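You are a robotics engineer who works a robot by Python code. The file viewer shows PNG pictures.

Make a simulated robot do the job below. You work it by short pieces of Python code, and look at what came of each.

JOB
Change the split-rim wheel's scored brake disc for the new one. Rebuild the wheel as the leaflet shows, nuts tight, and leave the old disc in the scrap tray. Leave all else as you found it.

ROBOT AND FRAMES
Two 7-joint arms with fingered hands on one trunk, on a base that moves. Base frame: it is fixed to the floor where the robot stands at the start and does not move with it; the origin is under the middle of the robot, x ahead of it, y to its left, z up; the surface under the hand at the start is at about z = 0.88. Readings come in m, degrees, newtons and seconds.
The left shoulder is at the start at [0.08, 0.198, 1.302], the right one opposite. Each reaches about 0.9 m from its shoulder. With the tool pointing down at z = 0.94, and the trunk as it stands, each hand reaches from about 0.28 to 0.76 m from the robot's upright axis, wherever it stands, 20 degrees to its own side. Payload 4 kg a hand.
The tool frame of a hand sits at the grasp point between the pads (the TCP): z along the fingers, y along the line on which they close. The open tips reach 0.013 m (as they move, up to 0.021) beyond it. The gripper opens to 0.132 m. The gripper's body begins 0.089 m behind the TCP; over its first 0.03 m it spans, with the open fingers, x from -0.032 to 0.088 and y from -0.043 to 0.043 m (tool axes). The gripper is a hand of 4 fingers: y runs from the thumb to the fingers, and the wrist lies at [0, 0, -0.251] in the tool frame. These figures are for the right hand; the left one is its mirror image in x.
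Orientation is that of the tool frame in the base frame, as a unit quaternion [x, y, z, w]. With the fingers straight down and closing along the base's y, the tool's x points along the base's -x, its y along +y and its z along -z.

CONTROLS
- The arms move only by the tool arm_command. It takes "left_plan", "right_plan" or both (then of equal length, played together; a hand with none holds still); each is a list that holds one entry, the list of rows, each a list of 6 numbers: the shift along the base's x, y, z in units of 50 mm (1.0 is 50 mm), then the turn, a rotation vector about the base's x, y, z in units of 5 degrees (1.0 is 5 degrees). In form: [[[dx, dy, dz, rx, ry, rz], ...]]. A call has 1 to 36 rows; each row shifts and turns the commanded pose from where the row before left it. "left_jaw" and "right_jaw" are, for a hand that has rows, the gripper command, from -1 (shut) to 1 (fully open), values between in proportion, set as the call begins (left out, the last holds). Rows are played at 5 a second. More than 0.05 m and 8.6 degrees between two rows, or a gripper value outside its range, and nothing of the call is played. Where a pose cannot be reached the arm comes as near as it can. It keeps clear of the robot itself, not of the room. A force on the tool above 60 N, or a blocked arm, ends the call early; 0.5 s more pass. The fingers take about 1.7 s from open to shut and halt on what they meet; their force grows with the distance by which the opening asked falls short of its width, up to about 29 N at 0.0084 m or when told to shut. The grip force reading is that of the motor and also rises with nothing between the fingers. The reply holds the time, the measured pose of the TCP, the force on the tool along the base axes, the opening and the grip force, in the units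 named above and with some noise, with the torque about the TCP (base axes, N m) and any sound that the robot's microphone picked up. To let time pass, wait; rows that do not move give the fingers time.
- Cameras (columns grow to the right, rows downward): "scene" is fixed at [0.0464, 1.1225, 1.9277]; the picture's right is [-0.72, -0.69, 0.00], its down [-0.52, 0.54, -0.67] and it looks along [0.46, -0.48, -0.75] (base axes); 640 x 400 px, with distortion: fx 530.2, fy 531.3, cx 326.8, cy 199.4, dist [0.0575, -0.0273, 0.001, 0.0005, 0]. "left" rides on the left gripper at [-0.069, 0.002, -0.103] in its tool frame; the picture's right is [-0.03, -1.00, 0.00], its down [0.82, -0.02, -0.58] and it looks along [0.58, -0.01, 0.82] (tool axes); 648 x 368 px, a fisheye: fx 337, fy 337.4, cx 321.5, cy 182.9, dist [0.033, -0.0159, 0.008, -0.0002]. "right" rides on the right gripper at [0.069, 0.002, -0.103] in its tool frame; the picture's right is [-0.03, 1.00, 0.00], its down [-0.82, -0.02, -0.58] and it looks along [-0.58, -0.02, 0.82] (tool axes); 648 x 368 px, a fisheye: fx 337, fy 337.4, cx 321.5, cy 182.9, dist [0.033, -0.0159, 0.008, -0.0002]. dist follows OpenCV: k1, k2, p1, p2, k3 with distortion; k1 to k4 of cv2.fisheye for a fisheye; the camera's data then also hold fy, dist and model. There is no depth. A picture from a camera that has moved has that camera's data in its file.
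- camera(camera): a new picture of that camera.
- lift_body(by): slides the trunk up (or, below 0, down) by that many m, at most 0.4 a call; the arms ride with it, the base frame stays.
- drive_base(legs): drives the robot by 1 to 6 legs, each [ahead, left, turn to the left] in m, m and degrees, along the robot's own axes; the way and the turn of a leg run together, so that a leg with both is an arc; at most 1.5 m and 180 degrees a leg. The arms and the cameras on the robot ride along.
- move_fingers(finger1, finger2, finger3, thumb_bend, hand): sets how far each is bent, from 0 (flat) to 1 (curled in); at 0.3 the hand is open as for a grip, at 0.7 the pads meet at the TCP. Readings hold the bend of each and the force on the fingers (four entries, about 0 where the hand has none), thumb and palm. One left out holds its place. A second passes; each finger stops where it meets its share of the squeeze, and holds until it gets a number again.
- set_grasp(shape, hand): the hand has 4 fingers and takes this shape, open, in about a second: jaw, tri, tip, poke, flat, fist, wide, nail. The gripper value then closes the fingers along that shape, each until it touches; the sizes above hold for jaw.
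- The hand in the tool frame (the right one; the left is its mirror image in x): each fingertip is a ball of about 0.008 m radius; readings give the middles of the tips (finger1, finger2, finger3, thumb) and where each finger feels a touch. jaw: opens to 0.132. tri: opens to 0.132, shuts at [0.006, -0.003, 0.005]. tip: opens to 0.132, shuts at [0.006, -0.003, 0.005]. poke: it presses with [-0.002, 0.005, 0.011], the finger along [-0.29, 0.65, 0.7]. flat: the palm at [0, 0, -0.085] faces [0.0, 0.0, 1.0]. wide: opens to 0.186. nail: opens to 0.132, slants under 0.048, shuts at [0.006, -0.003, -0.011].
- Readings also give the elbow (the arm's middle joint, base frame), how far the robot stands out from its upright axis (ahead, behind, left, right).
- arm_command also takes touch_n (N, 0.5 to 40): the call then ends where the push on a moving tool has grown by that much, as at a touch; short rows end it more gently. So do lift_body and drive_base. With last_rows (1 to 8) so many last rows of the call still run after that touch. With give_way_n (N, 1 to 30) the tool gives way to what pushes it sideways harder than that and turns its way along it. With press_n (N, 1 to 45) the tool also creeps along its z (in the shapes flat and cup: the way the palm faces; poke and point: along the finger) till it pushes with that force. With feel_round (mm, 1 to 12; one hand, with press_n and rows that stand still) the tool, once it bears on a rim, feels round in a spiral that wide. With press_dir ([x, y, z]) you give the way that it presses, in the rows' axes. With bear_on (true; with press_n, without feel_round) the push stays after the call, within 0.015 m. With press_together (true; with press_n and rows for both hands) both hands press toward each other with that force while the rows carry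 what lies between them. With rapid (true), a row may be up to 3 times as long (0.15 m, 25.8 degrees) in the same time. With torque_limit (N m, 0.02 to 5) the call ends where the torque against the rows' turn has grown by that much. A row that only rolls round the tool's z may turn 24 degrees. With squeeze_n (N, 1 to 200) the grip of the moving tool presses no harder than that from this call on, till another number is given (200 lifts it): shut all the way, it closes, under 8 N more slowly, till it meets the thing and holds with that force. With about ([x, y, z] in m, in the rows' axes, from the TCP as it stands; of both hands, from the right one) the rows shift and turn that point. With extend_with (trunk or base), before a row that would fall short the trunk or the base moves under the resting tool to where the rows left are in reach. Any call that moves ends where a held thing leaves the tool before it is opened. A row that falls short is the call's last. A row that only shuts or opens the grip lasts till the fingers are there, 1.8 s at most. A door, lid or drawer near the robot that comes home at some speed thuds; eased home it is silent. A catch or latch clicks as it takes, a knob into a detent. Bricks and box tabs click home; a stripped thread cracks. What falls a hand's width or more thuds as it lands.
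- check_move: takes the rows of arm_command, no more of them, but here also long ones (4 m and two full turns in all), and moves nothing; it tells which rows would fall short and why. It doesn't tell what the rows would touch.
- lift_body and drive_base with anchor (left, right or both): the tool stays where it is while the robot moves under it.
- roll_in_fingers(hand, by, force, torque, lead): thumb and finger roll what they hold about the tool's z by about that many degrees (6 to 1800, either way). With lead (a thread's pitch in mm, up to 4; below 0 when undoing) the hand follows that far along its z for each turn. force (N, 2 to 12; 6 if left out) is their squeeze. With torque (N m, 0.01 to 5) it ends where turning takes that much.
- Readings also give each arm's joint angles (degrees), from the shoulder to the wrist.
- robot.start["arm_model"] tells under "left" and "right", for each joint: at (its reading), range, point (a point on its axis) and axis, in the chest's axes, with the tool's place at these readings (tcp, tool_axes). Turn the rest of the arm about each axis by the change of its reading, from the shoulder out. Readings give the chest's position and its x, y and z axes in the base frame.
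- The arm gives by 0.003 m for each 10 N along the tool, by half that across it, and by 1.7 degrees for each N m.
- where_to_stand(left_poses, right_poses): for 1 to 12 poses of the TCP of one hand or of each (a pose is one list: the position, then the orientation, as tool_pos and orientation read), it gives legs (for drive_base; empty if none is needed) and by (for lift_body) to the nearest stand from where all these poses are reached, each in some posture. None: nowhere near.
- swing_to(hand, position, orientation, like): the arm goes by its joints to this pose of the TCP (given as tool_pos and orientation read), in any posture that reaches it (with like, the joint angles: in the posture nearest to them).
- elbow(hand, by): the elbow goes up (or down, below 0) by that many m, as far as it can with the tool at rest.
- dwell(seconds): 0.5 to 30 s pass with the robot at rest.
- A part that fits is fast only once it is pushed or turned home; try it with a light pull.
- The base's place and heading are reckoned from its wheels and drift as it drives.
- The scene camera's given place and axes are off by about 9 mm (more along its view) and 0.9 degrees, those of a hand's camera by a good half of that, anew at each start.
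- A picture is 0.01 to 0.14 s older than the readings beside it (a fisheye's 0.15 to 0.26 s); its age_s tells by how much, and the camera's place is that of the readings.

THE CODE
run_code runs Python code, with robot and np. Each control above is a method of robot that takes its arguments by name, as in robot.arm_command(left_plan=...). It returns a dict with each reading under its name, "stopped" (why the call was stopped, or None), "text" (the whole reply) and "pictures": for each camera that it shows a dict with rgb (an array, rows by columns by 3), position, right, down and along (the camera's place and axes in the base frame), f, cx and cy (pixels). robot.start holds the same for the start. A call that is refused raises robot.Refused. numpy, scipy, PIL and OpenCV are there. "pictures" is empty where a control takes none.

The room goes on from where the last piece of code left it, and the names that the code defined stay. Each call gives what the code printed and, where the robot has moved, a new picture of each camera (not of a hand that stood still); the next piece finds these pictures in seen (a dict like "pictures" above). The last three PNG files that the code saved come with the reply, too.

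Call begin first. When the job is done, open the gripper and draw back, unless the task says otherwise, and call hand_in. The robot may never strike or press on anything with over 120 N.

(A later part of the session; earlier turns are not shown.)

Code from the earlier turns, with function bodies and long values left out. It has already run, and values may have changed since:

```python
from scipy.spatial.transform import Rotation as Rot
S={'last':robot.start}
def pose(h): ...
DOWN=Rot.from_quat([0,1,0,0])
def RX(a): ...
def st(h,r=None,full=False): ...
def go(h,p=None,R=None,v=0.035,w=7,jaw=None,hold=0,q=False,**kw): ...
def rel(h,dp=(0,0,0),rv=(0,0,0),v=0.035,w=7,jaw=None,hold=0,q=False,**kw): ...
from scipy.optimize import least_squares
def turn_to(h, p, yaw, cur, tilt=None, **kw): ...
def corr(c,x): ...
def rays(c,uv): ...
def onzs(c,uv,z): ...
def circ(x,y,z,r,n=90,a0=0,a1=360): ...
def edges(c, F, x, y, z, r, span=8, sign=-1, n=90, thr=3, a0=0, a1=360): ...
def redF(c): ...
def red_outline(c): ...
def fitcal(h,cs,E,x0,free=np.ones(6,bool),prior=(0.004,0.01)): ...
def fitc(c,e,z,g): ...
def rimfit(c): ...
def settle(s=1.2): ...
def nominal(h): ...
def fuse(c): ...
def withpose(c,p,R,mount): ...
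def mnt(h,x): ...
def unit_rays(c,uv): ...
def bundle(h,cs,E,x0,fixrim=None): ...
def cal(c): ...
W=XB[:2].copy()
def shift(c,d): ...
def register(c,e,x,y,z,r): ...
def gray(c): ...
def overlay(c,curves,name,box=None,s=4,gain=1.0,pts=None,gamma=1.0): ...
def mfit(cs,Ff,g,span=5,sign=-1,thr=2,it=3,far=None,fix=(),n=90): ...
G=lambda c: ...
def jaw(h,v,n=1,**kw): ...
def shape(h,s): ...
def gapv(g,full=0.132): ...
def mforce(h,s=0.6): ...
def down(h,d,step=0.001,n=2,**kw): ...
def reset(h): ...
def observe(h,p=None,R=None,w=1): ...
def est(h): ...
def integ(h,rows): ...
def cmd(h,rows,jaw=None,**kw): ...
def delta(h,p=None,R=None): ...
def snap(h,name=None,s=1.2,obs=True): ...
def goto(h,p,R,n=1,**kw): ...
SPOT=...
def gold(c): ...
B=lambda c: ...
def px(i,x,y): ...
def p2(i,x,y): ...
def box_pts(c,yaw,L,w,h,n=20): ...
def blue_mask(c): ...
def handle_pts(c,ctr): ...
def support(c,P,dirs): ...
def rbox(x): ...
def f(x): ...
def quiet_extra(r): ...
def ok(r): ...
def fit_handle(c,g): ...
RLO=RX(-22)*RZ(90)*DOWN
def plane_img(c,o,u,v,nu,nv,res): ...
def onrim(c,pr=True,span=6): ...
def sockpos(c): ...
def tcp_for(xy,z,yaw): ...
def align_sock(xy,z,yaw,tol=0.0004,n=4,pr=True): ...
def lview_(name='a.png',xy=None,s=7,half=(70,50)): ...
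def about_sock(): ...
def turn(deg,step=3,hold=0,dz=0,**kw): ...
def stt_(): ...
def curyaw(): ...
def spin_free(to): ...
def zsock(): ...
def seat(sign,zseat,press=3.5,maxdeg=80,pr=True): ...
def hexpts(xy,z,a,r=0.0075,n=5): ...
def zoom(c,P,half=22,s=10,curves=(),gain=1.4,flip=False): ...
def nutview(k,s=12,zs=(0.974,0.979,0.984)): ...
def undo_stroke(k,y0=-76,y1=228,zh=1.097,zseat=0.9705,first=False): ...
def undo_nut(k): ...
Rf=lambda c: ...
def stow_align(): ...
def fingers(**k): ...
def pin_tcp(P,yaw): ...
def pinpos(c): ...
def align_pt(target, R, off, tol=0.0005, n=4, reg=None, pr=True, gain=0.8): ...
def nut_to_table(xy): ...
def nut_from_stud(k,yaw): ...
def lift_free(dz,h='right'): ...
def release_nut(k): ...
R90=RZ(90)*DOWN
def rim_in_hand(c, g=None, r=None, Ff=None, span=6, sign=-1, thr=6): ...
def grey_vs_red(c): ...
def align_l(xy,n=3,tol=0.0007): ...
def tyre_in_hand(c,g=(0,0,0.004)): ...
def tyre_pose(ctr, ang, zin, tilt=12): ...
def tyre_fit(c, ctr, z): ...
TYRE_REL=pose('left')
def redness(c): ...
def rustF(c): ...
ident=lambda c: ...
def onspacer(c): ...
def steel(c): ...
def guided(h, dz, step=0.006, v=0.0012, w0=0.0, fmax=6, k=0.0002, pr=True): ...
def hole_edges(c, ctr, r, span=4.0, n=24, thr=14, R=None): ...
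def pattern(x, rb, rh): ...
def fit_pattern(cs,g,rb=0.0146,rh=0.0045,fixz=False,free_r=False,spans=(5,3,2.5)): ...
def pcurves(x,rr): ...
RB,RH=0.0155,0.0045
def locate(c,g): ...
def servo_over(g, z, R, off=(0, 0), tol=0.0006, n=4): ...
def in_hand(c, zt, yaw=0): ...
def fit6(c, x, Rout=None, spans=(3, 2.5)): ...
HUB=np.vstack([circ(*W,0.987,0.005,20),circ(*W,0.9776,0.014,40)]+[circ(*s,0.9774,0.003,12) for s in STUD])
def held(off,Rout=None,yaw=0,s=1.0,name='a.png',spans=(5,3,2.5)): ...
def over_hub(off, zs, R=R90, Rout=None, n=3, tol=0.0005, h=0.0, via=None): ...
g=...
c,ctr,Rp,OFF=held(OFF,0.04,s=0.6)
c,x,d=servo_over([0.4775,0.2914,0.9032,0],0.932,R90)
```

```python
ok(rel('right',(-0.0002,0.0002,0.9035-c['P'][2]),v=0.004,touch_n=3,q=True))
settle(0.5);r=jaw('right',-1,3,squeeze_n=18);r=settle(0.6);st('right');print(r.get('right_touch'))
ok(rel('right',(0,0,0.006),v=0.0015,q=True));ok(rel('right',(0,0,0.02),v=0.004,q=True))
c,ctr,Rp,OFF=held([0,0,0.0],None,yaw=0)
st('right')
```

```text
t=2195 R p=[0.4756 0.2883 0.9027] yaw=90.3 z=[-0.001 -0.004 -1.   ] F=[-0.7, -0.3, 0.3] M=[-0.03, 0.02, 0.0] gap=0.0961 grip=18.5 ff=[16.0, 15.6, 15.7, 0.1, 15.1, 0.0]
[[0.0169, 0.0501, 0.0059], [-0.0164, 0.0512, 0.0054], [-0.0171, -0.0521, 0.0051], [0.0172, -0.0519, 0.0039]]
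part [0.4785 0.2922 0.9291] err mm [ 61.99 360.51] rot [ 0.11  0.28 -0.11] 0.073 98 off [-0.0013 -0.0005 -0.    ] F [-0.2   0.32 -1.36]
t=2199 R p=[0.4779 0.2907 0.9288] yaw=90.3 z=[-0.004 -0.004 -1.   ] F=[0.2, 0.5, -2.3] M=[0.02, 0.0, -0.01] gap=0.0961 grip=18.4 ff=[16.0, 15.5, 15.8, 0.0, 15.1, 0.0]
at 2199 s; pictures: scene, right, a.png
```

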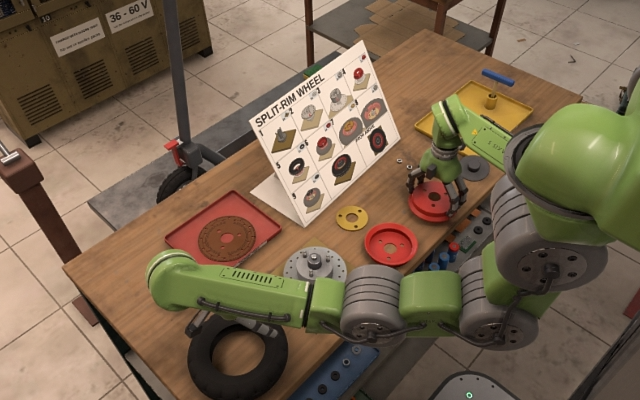

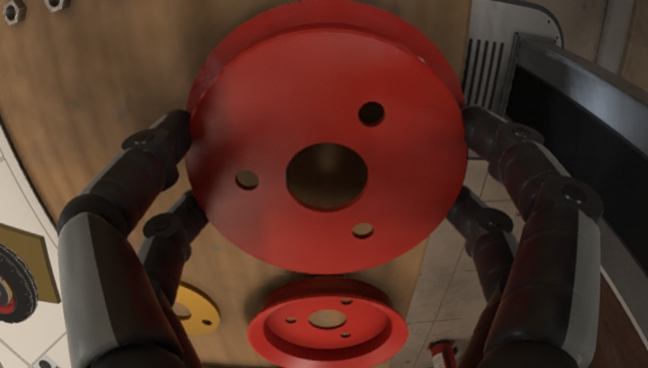

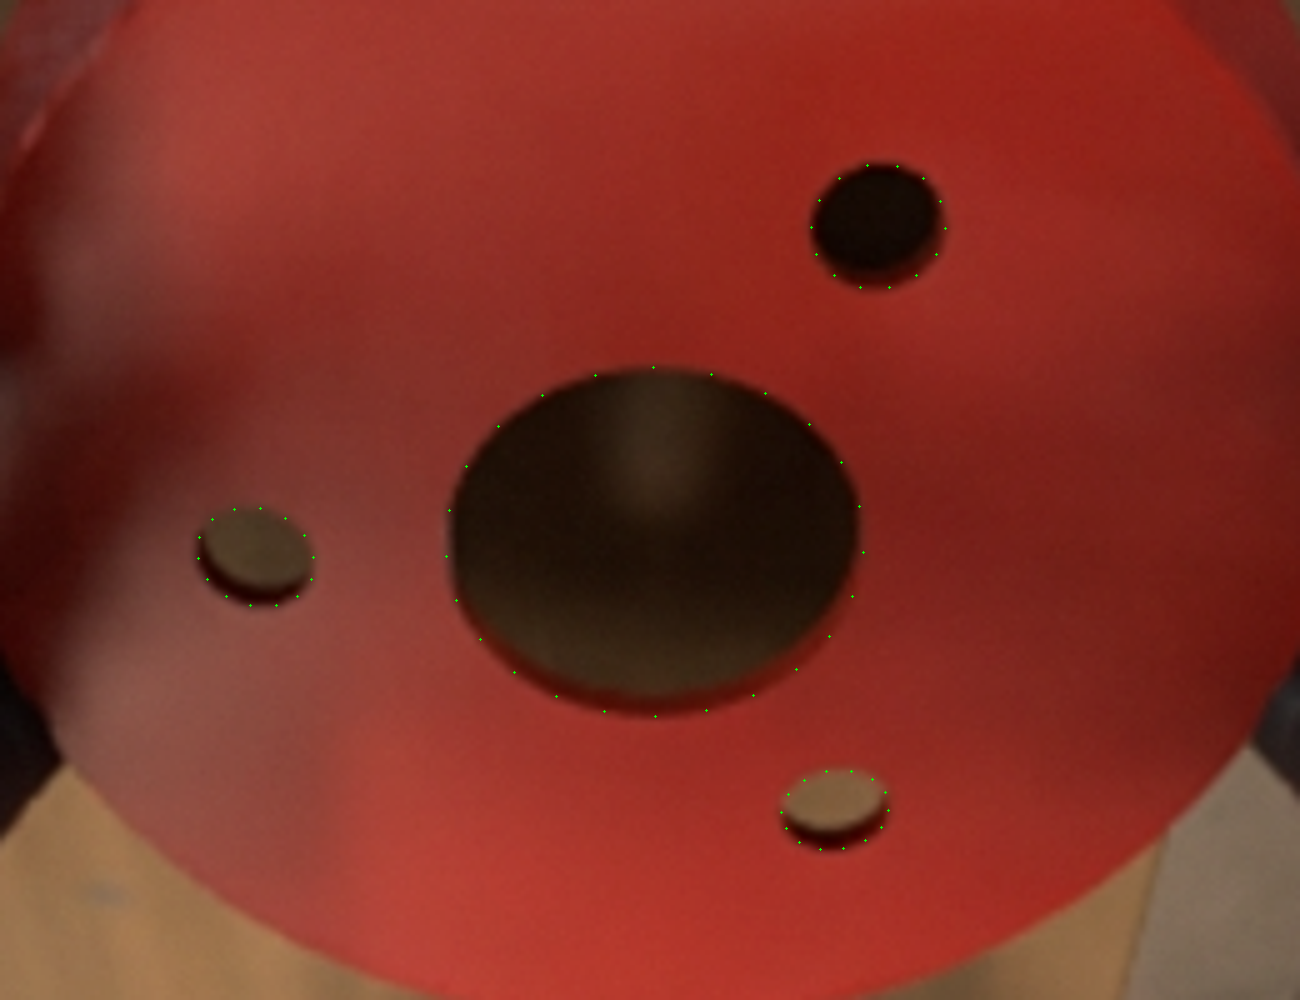

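```python
ok(go('right',[0.49,0.31,1.03],R90,v=0.02,q=True))
ok(go('right',[0.53,0.50,1.03],R90,v=0.03,q=True))
c,ctr,Rp,OFF=over_hub(OFF,(1.03,0.985),Rout=None,h=0.003)
lview_('b.png',half=(110,110),s=5);
```

```text
part [0.5412 0.6505 0.9851] err mm [-0.71  2.23] rot [ 0.31 -0.16 -0.44] 0.071 98 off [-0.0013 -0.0006  0.0002] F [ 0.25  0.05 -1.48]
part [0.5401 0.652  0.9844] err mm [0.43 0.65] rot [ 0.11 -0.08 -0.36] 0.077 99 off [-0.0012 -0.0006  0.0001] F [-0.02  0.12 -1.09]
part [0.5393 0.6536 0.9857] err mm [ 1.2  -0.89] rot [0.05 0.05 0.17] 0.09 98 off [-0.0012 -0.0006  0.0001] F [-0.13  0.05 -1.27]
at 2211 s; pictures: scene, right, a.png, b.png
```

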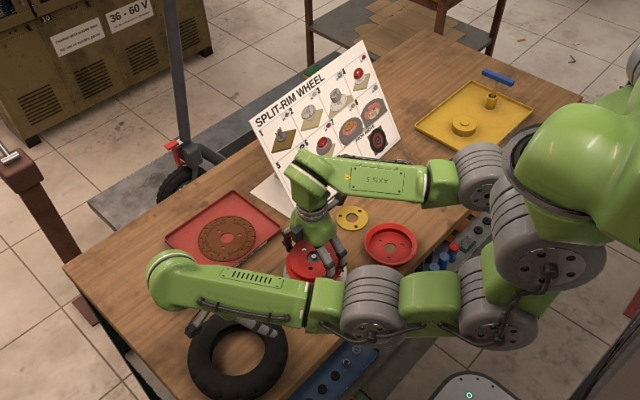

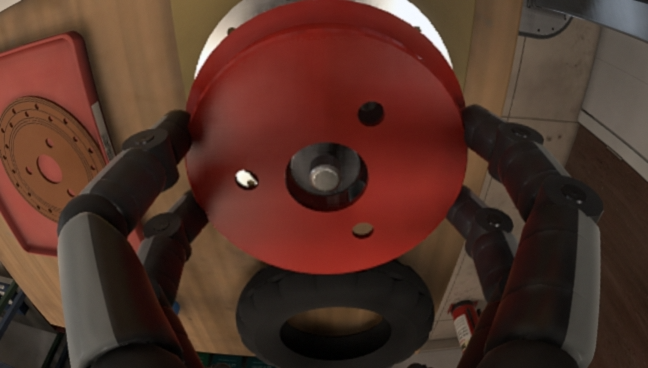

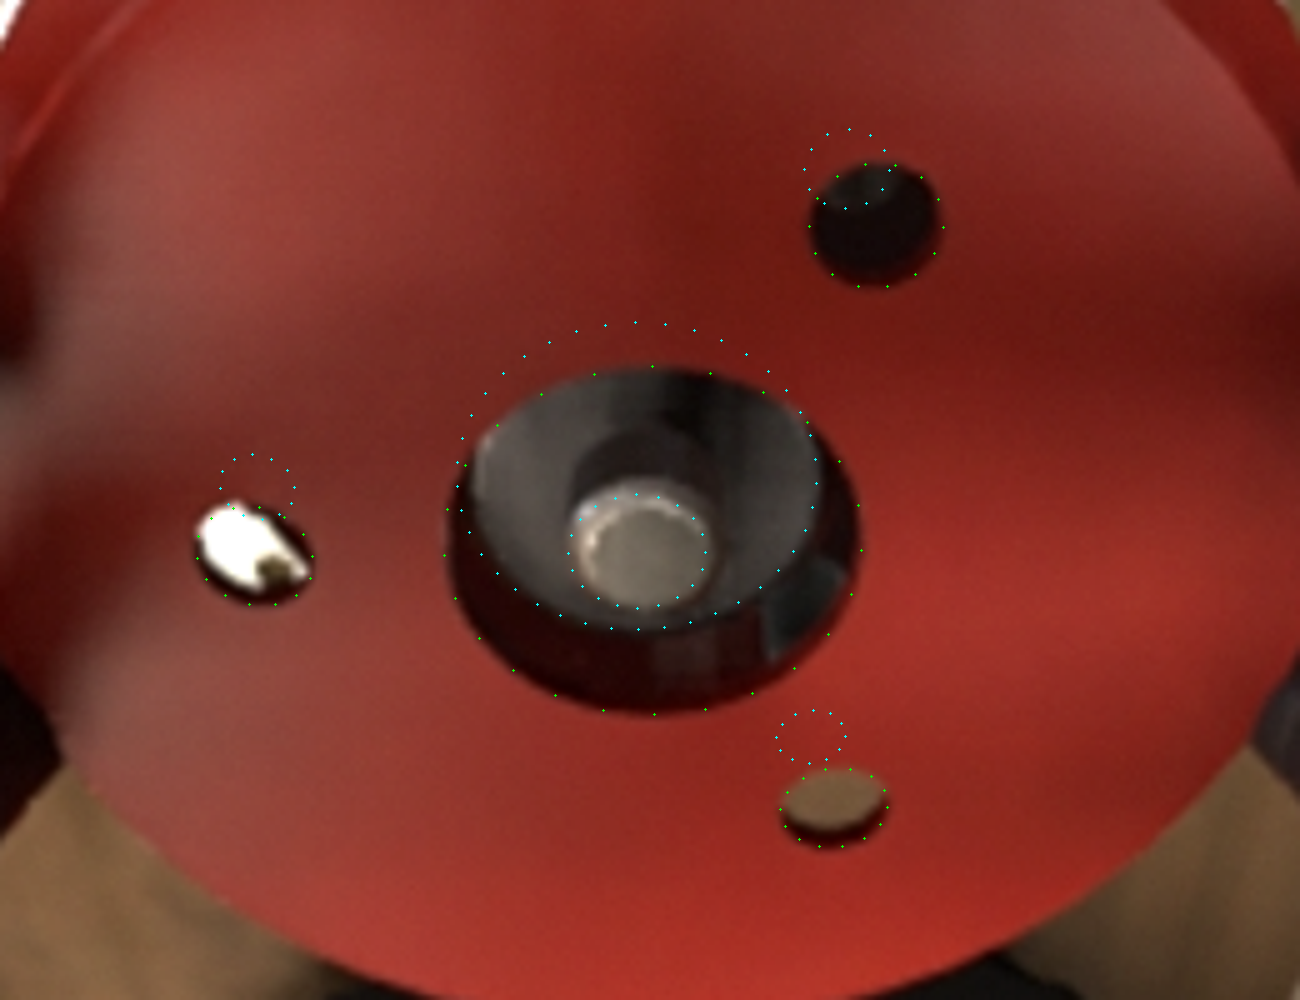

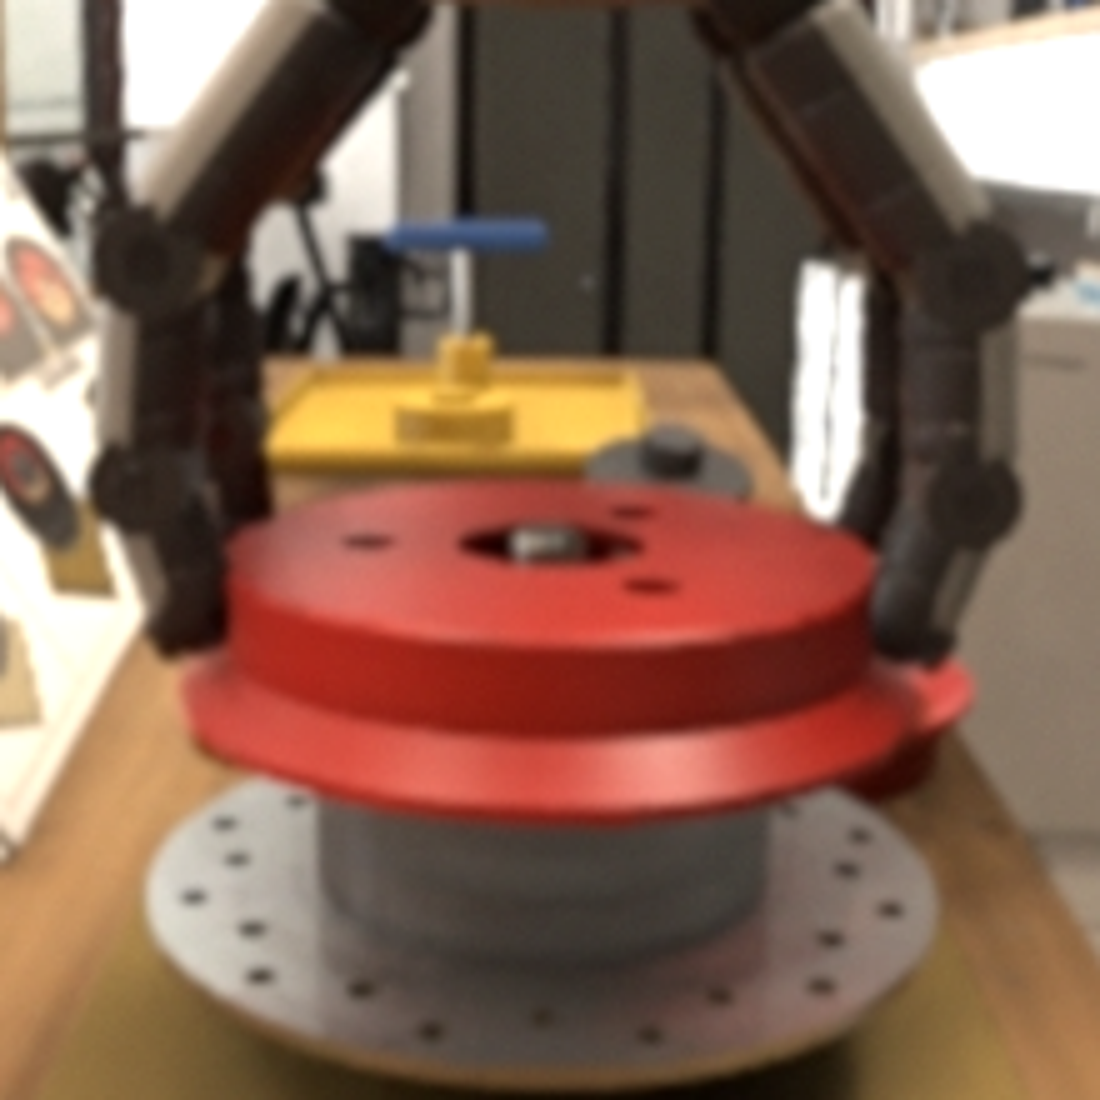

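```python
ok(rel('right',(0.0005,-0.0005,-0.002),v=0.001,q=True))
g=guided('right',-0.012,step=0.004,v=0.001,w0=-1.3,fmax=2.5)
if g: g=guided('right',-0.008,step=0.004,v=0.001,w0=-1.3,fmax=3)
print(g)
if g: r=down('right',0.010,0.0007,3)
c,ctr,Rp,OFF=held(OFF,None,s=0.6)
lview_('b.png',half=(110,110),s=5);
```

```text
z [0.541, 0.6515, 0.9775] F [-0.34 -0.23 -1.02] M [0.02, 0.02, 0.03] [0.0064, 0.006, 0.0057, 0.0043]
  z [0.5396, 0.6515, 0.9747] F [ 0.08 -0.27 -1.74] M [0.0, -0.04, 0.04] [0.0061, 0.0057, 0.0062, 0.0033]
  z [0.5401, 0.6508, 0.9712] F [-0.08  0.03 -1.34] M [0.0, 0.03, -0.02] [0.0061, 0.0056, 0.0062, 0.0043]
  z [0.5399, 0.651, 0.9674] F [ 0.14 -0.22 -1.45] M [-0.02, 0.01, -0.04] [0.0055, 0.006, 0.007, 0.0036]
  z [0.5393, 0.651, 0.9627] F [ 0.15 -0.09 -1.53] M [0.0, 0.01, -0.01] [0.0058, 0.0059, 0.0063, 0.004]
True
   > stopped in row 9 (right hand): the force on the tool changed by as much as was asked; the commanded pose now lies on the row's line, as far along as the tool got
t=2225 R p=[0.5398 0.6519 0.9604] yaw=90.6 z=[-0.003 -0.003 -1.   ] F=[0.3, 0.1, 0.4] M=[-0.03, 0.05, 0.0] gap=0.0964 grip=17.9 ff=[16.4, 16.0, 17.6, 0.0, 15.0, 0.0] STOP=stopped in row 9 (right hand): the force on the tool changed by as much as was asked; the commanded pose now lies on the row's line, as far along as the tool got
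part [0.5403 0.653  0.9614] err mm [ 0.23 -0.35] rot [0.37 1.15 0.38] 0.114 54 off [-0.0009 -0.0005 -0.0008] F [-0.41 -0.49  0.5 ]
at 2225 s; pictures: scene, right, a.png, b.png
```

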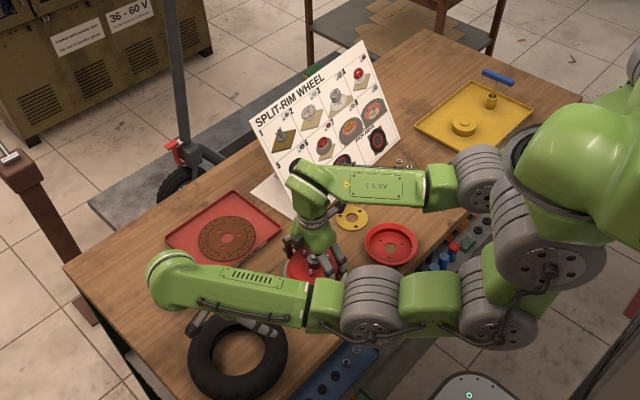

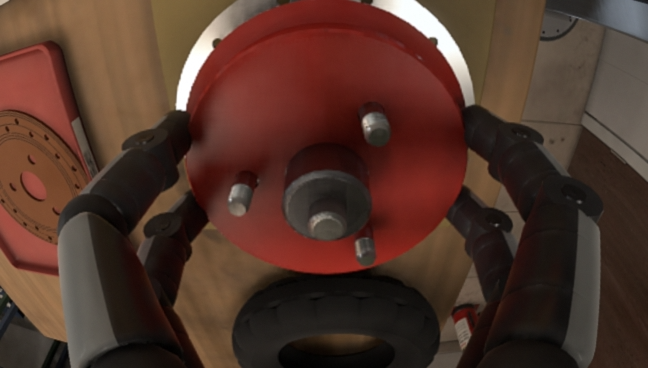

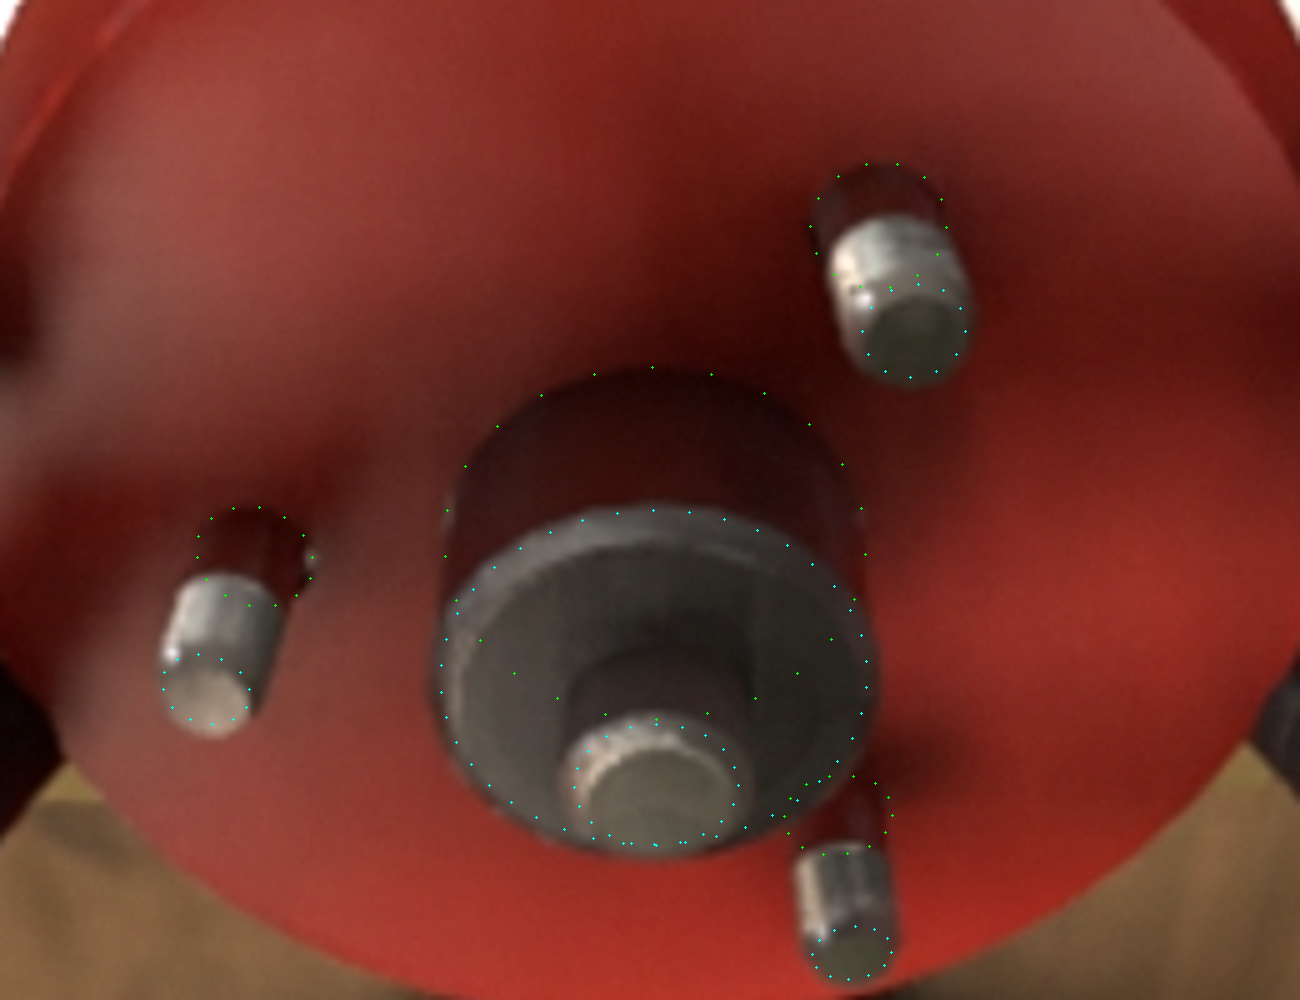

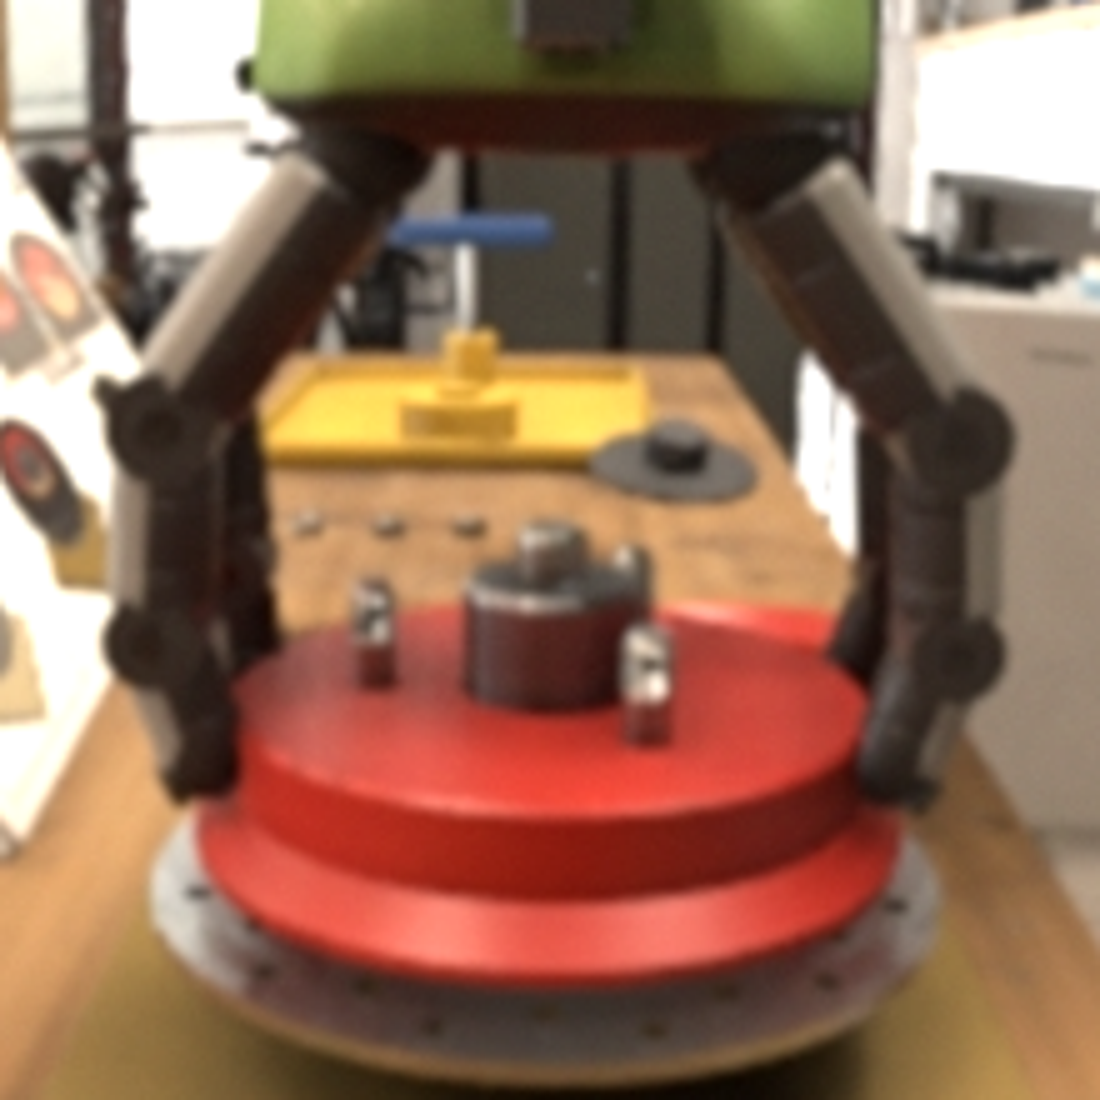

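```python
r=jaw('right',gapv(0.122),3);settle(0.5);st('right')
lift_free(0.02)
ok(rel('right',(0,0,1.03-pose('right')[0][2]),v=0.012,q=True))
c=snap('right','rimL_seated',s=0.8)
overlay(c,[HUB,circ(*W,0.960,0.054)],'a.png',None,2.2,gain=1.2)
ok(go('right',[0.54,0.47,1.03],R90,q=True))
ok(go('right',[0.54,0.47,1.0],RX(30)*R90,q=True))
print(TYRE_REL, RLO.as_matrix().round(2))
st('left',full=True);st('right',full=True)
```

```text
t=2228 R p=[0.5398 0.6519 0.9603] yaw=90.6 z=[-0.001 -0.001 -1.   ] F=[0.5, -0.3, 0.0] M=[-0.02, 0.02, 0.0] gap=0.1224 grip=0.1 ff=[0.0, 0.0, 0.0, 0.0, 0.1, 0.0]
(array([0.5672, 0.9501, 0.9132]), Rotation.from_matrix(array([[ 0.8667, -0.4882, -0.1028],
                            [-0.4989, -0.8468, -0.1844],
                            [ 0.003 ,  0.2111, -0.9774]]))) [[-0.   -1.    0.  ]
 [-0.93  0.   -0.37]
 [ 0.37 -0.   -0.93]]
t=2235 L p=[0.5468 0.8184 0.9995] yaw=90.1 z=[ 0.003 -0.497 -0.868] F=[-0.6, 0.1, 0.0] M=[-0.01, 0.03, 0.0] gap=0.1318 grip=0.0 ff=[0.0, 0.0, 0.0, 0.0, 0.0, 0.0] q=[35.9, 5.7, 56.3, 36.9, 143.0, 152.1, -90.9] elb=[0.2898, 0.7645, 1.2081] tips=[[-0.0177, 0.0742, 0.0043], [0.0187, 0.0736, 0.0054], [0.0174, -0.0735, 0.0047], [-0.0182, -0.0733, 0.0049]] bend=[0.3, 0.3, 0.3, 0.3]
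t=2235 R p=[0.5387 0.467  0.9998] yaw=90.2 z=[ 0.003  0.507 -0.862] F=[0.2, 0.0, 0.3] M=[-0.05, 0.0, -0.02] gap=0.1226 grip=0.0 ff=[0.1, 0.1, 0.0, 0.1, 0.1, 0.0] q=[-11.2, -6.8, 42.4, 75.8, 164.1, 129.3, -26.9] elb=[0.243, 0.2857, 1.1395] tips=[[0.0181, 0.069, 0.0055], [-0.0178, 0.0688, 0.0058], [-0.018, -0.0692, 0.0046], [0.0197, -0.0687, 0.006]] bend=[0.33, 0.33, 0.33, 0.33]
at 2235 s; pictures: scene, right, a.png
```

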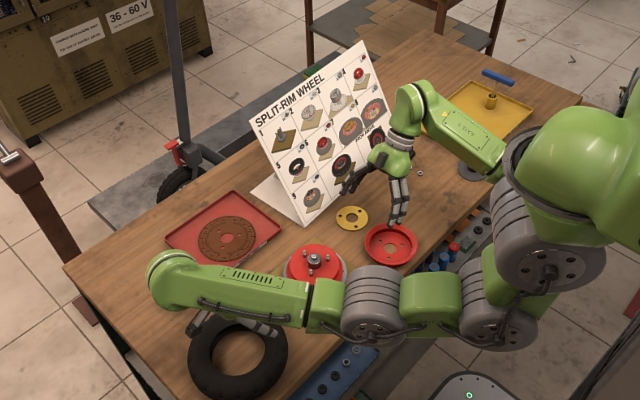

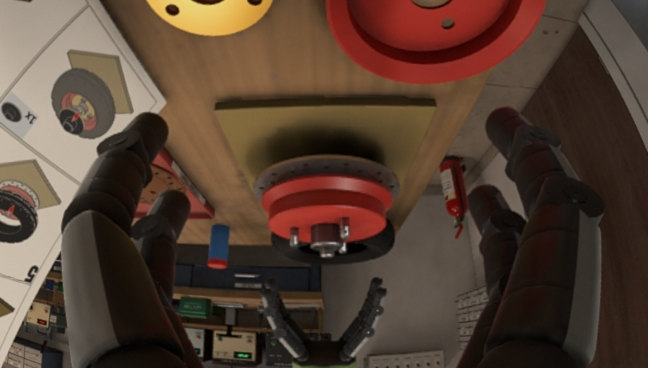

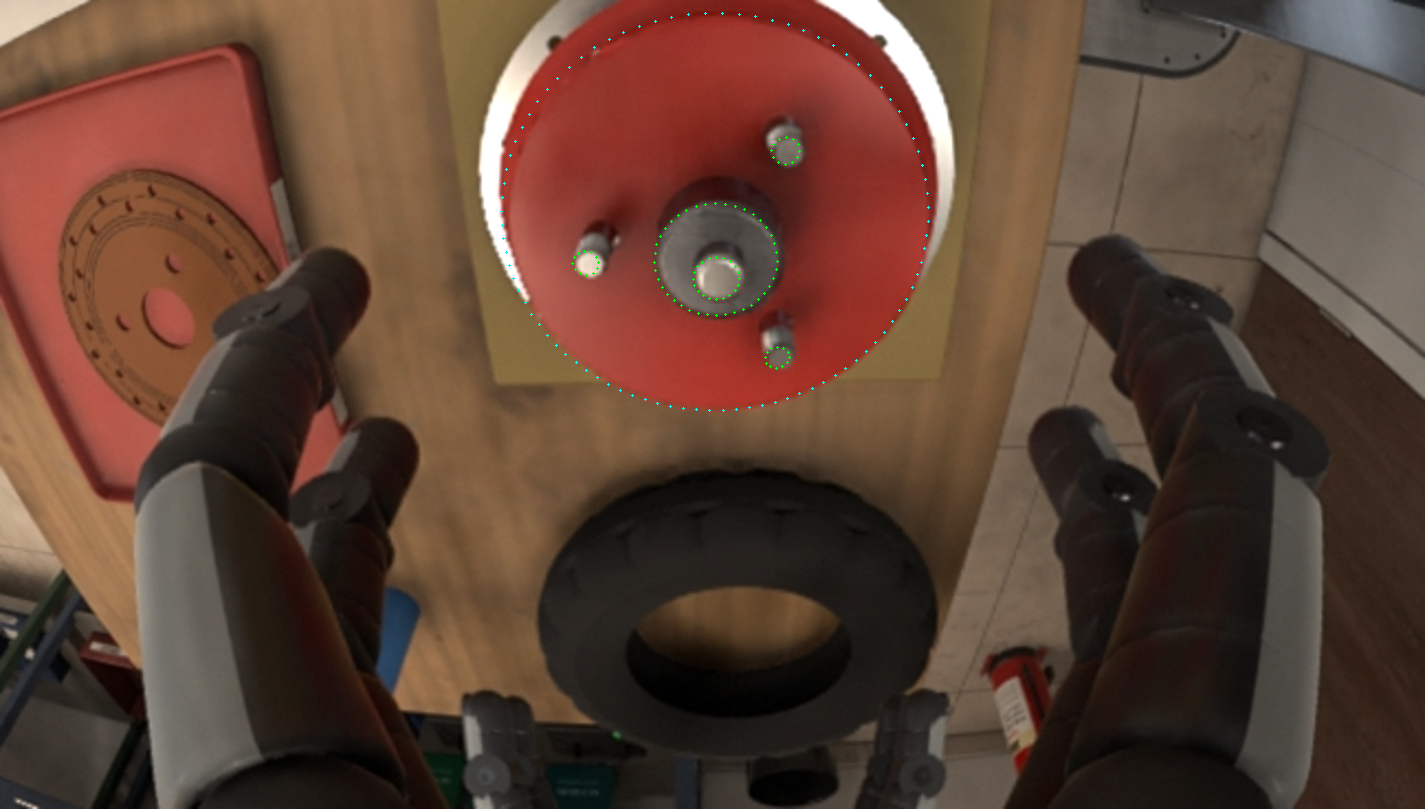

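```python
ok(go('left',[0.55,0.86,1.03],R90,q=True))
pT,RT=tyre_pose(SPOT['tyre'],60,0.916)
print(pT,np.degrees((RT*TYRE_REL[1].inv()).as_rotvec()))
jaw('left',gapv(0.066),1,squeeze_n=200)
ok(go('left',[pT[0],pT[1],1.02],RT,q=True))
cl=snap('left','tyre_top1',s=1.2);st('left')
overlay(cl,[circ(*SPOT['tyre'],0.919,0.0547),circ(*SPOT['tyre'],0.9055,0.10),circ(*SPOT['tyre'],0.892,0.0547)],'a.png',None,2.2,gain=1.6,gamma=0.8)
```

```text
[0.5682 0.9511 0.914 ] [ 0.2493  0.0525 -0.0734]
t=2242 L p=[0.5696 0.9487 1.0195] yaw=149.8 z=[-0.108 -0.173 -0.979] F=[0.6, -0.3, 0.3] M=[0.04, 0.0, 0.0] gap=0.0661 grip=0.1 ff=[0.0, 0.0, 0.1, 0.1, 0.1, 0.0]
at 2242 s; pictures: scene, left, a.png
```

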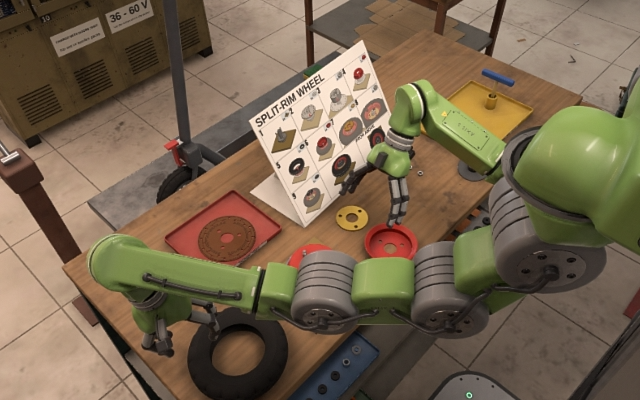

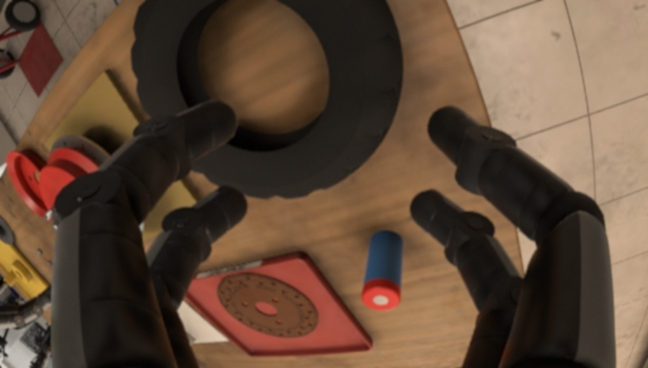

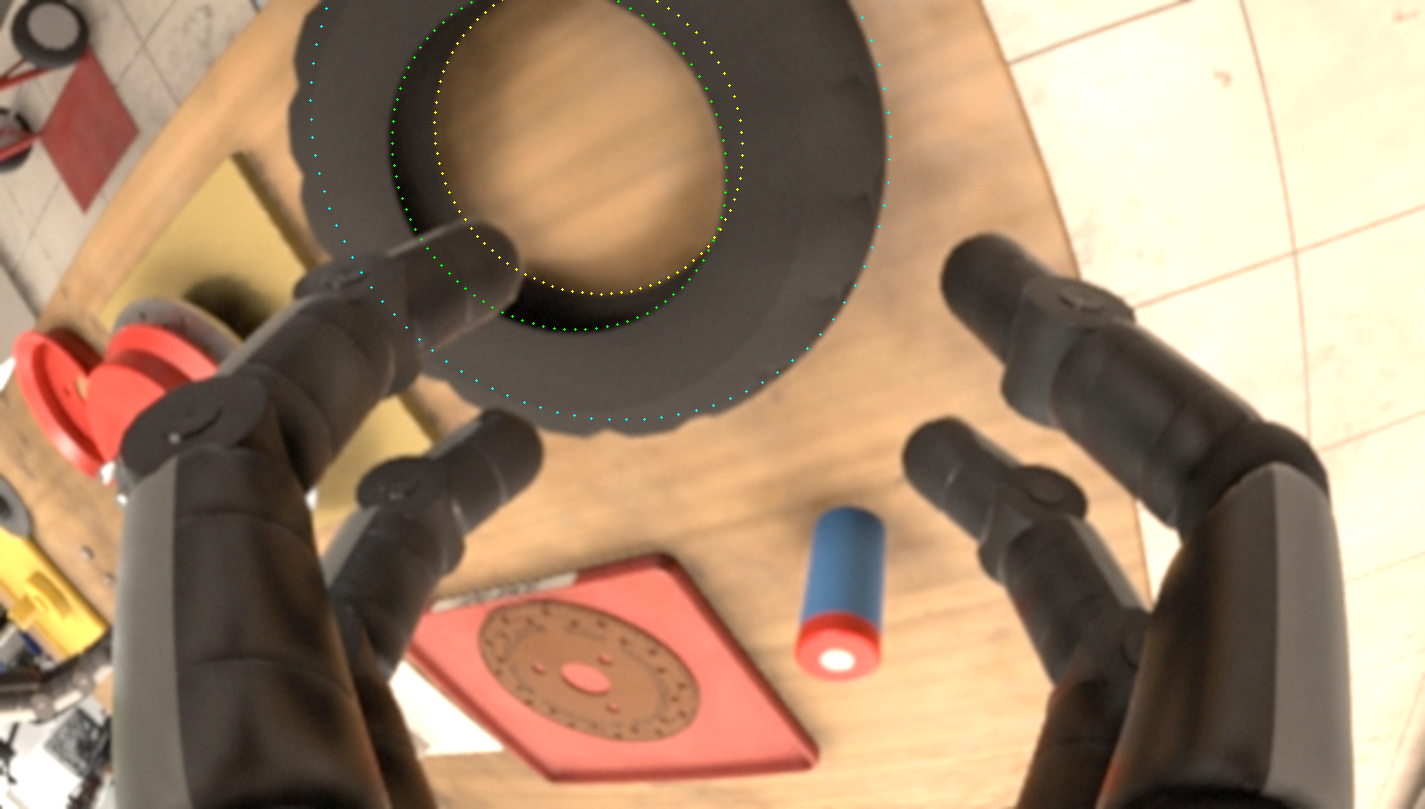

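```python
pG=np.array([0.5677,0.9506,0.9135])
ok(go('left',[pG[0],pG[1],0.955],RT,v=0.012,q=True))
cl=align_l(pG[:2])
r=rel('left',(0,0,pG[2]-cl['P'][2]),v=0.004,touch_n=3);
cl=snap('left','tyre_pre',s=0.8);print(cl['P'],cl['F'])
overlay(cl,[circ(*SPOT['tyre'],0.919,0.0547),circ(*SPOT['tyre'],0.9055,0.10),circ(*SPOT['tyre'],0.892,0.0547)],'a.png',None,2.2,gain=1.6,gamma=0.8)
```

```text
err [ 0.46 -0.02] 0.9556 [-0.1038 -0.1852 -0.9772]
t=2247 L p=[0.5663 0.9521 0.9129] yaw=150.4 z=[-0.105 -0.186 -0.977] F=[-0.1, 0.0, 0.2] M=[0.03, -0.01, 0.02] gap=0.0661 grip=0.0 ff=[0.1, 0.0, 0.0, 0.1, 0.0, 0.0]
[0.5664 0.952  0.9136] [-0.33  0.26 -0.01]
at 2248 s; pictures: scene, left, a.png
```

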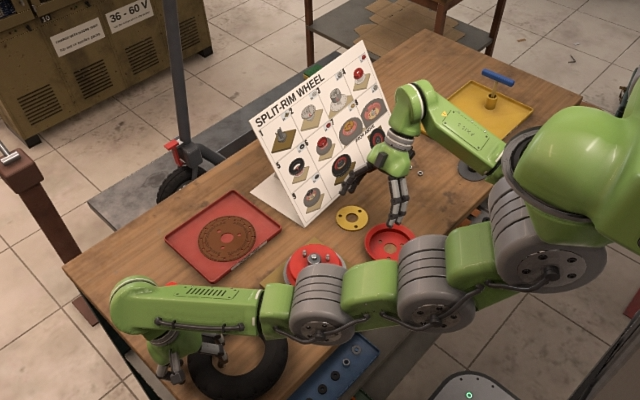

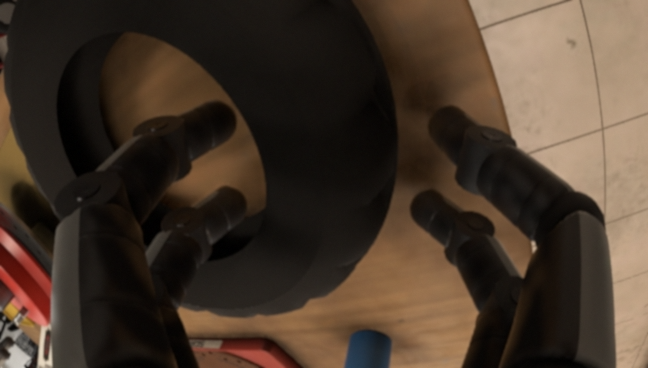

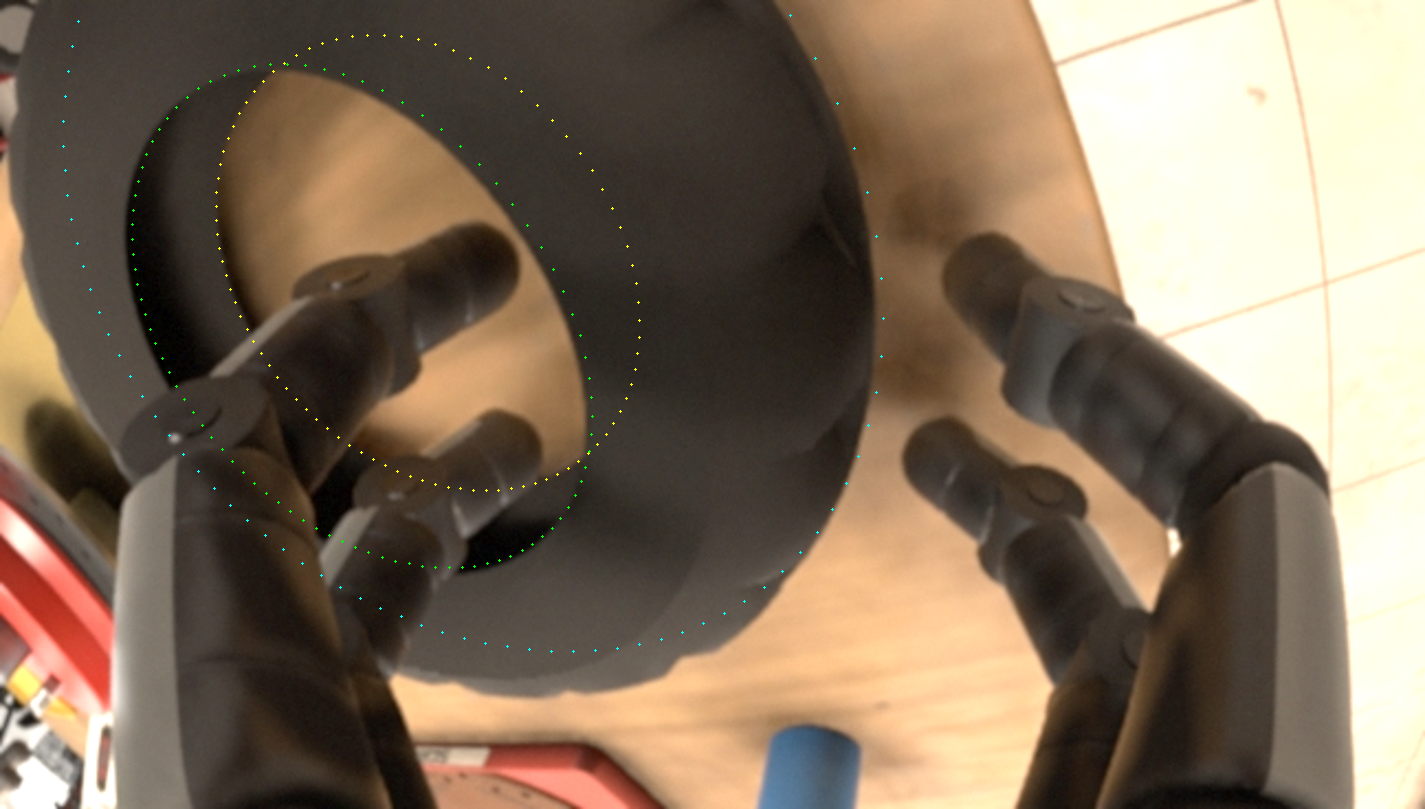

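```python
r=jaw('left',-1,4,squeeze_n=200);r=settle(0.6);st('left');print(r.get('left_touch'))
ok(rel('left',(0,0,0.008),v=0.0015,q=True));print(mforce('left'));st('left')
ok(rel('left',(0,0,0.022),v=0.004,q=True))
cl=snap('left','tyre_up',s=1.0);st('left');print(cl['P'],cl['F'],S['last'].get('left_touch'))
def tyre_fit(c,ctr,rv=(0,0,0),hw=0.0135,r=0.0547,spans=(9,4)):
    # both bore edges of the tyre against a bright background, free pose
    ctr=np.array(ctr,float);rv=np.array(rv,float)[:2];g=c['rgb'].astype(float).mean(2)
    def rings(y):
        Rp=Rot.from_rotvec([y[3],y[4],0]);return Rp,[y[:3]+Rp.apply([0,0,s*hw]) for s in (1,-1)]
    y=np.r_[ctr,rv]
    for sp_ in spans:
        Rp,cs=rings(y);D=[]
        for k,o in enumerate(cs):
            e=hole_edges(c,o,r,span=sp_,n=120,R=Rp,thr=5)
            if len(e): D.append((k,rays(c,e)))
        def f(y):
            Rp,cs=rings(y);nz=Rp.apply([0,0,1]);p=c['position'];o=[]
            for k,d in D:
                P=p+d*(((cs[k]-p)@nz)/(d@nz))[:,None];o.append((np.linalg.norm(P-cs[k],axis=1)-r)*1000)
            return np.concatenate(o)
        s=least_squares(f,y,loss='cauchy',f_scale=0.25,x_scale=[.001]*3+[.01]*2);y=s.x
    Rp,cs=rings(y)
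    return y[:3],np.degrees(y[3:]),round(float(np.median(np.abs(s.fun))),3),len(s.fun),[o+Rp.apply(circ(0,0,0,r)) for o in cs]
g0=np.array([*SPOT['tyre'],0.9055])+(cl['P']-np.array([0.5664,0.952,0.9136]))*[0,0,1]
tc,tr,m,n,cur=tyre_fit(cl,g0);print(tc,tr,m,n,cl['R'].inv().apply(tc-cl['P']))
overlay(cl,cur,'a.png',None,2.2,gain=1.6,gamma=0.8)
```

```text
t=2251 L p=[0.5659 0.9518 0.9136] yaw=150.3 z=[-0.103 -0.179 -0.979] F=[0.5, -0.5, -0.5] M=[0.2, -0.08, -0.02] gap=0.0416 grip=28.7 ff=[27.9, 26.2, 24.7, 0.0, 27.6, 0.0]
[[-0.0196, 0.026, 0.0036], [0.0203, 0.0258, 0.0039], [0.018, -0.0222, 0.0062], [-0.0182, -0.0221, 0.0053]]
[ 0.16 -0.03 -6.02]
t=2254 L p=[0.5686 0.9519 0.9227] yaw=150.4 z=[-0.097 -0.182 -0.978] F=[-0.3, 0.4, -6.9] M=[0.39, -0.26, -0.02] gap=0.0415 grip=28.7 ff=[28.8, 27.3, 25.8, 0.0, 28.6, 0.0]
t=2257 L p=[0.5672 0.9509 0.9447] yaw=150.4 z=[-0.103 -0.18  -0.978] F=[0.0, -0.3, -5.9] M=[0.38, -0.26, 0.02] gap=0.0415 grip=29.2 ff=[28.4, 27.5, 25.8, 0.1, 27.9, 0.1]
[0.5669 0.9514 0.9443] [-0.27 -0.27 -6.09] [[-0.0201, 0.0265, 0.0035], [0.0196, 0.0243, 0.0039], [0.0183, -0.0229, 0.0059], [-0.0178, -0.0219, 0.0058]]
[0.5317 0.886  0.9403] [ 1.9476 -1.3236] 0.495 164 [0.0017 0.0718 0.0194]
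at 2257 s; pictures: scene, left, a.png
```

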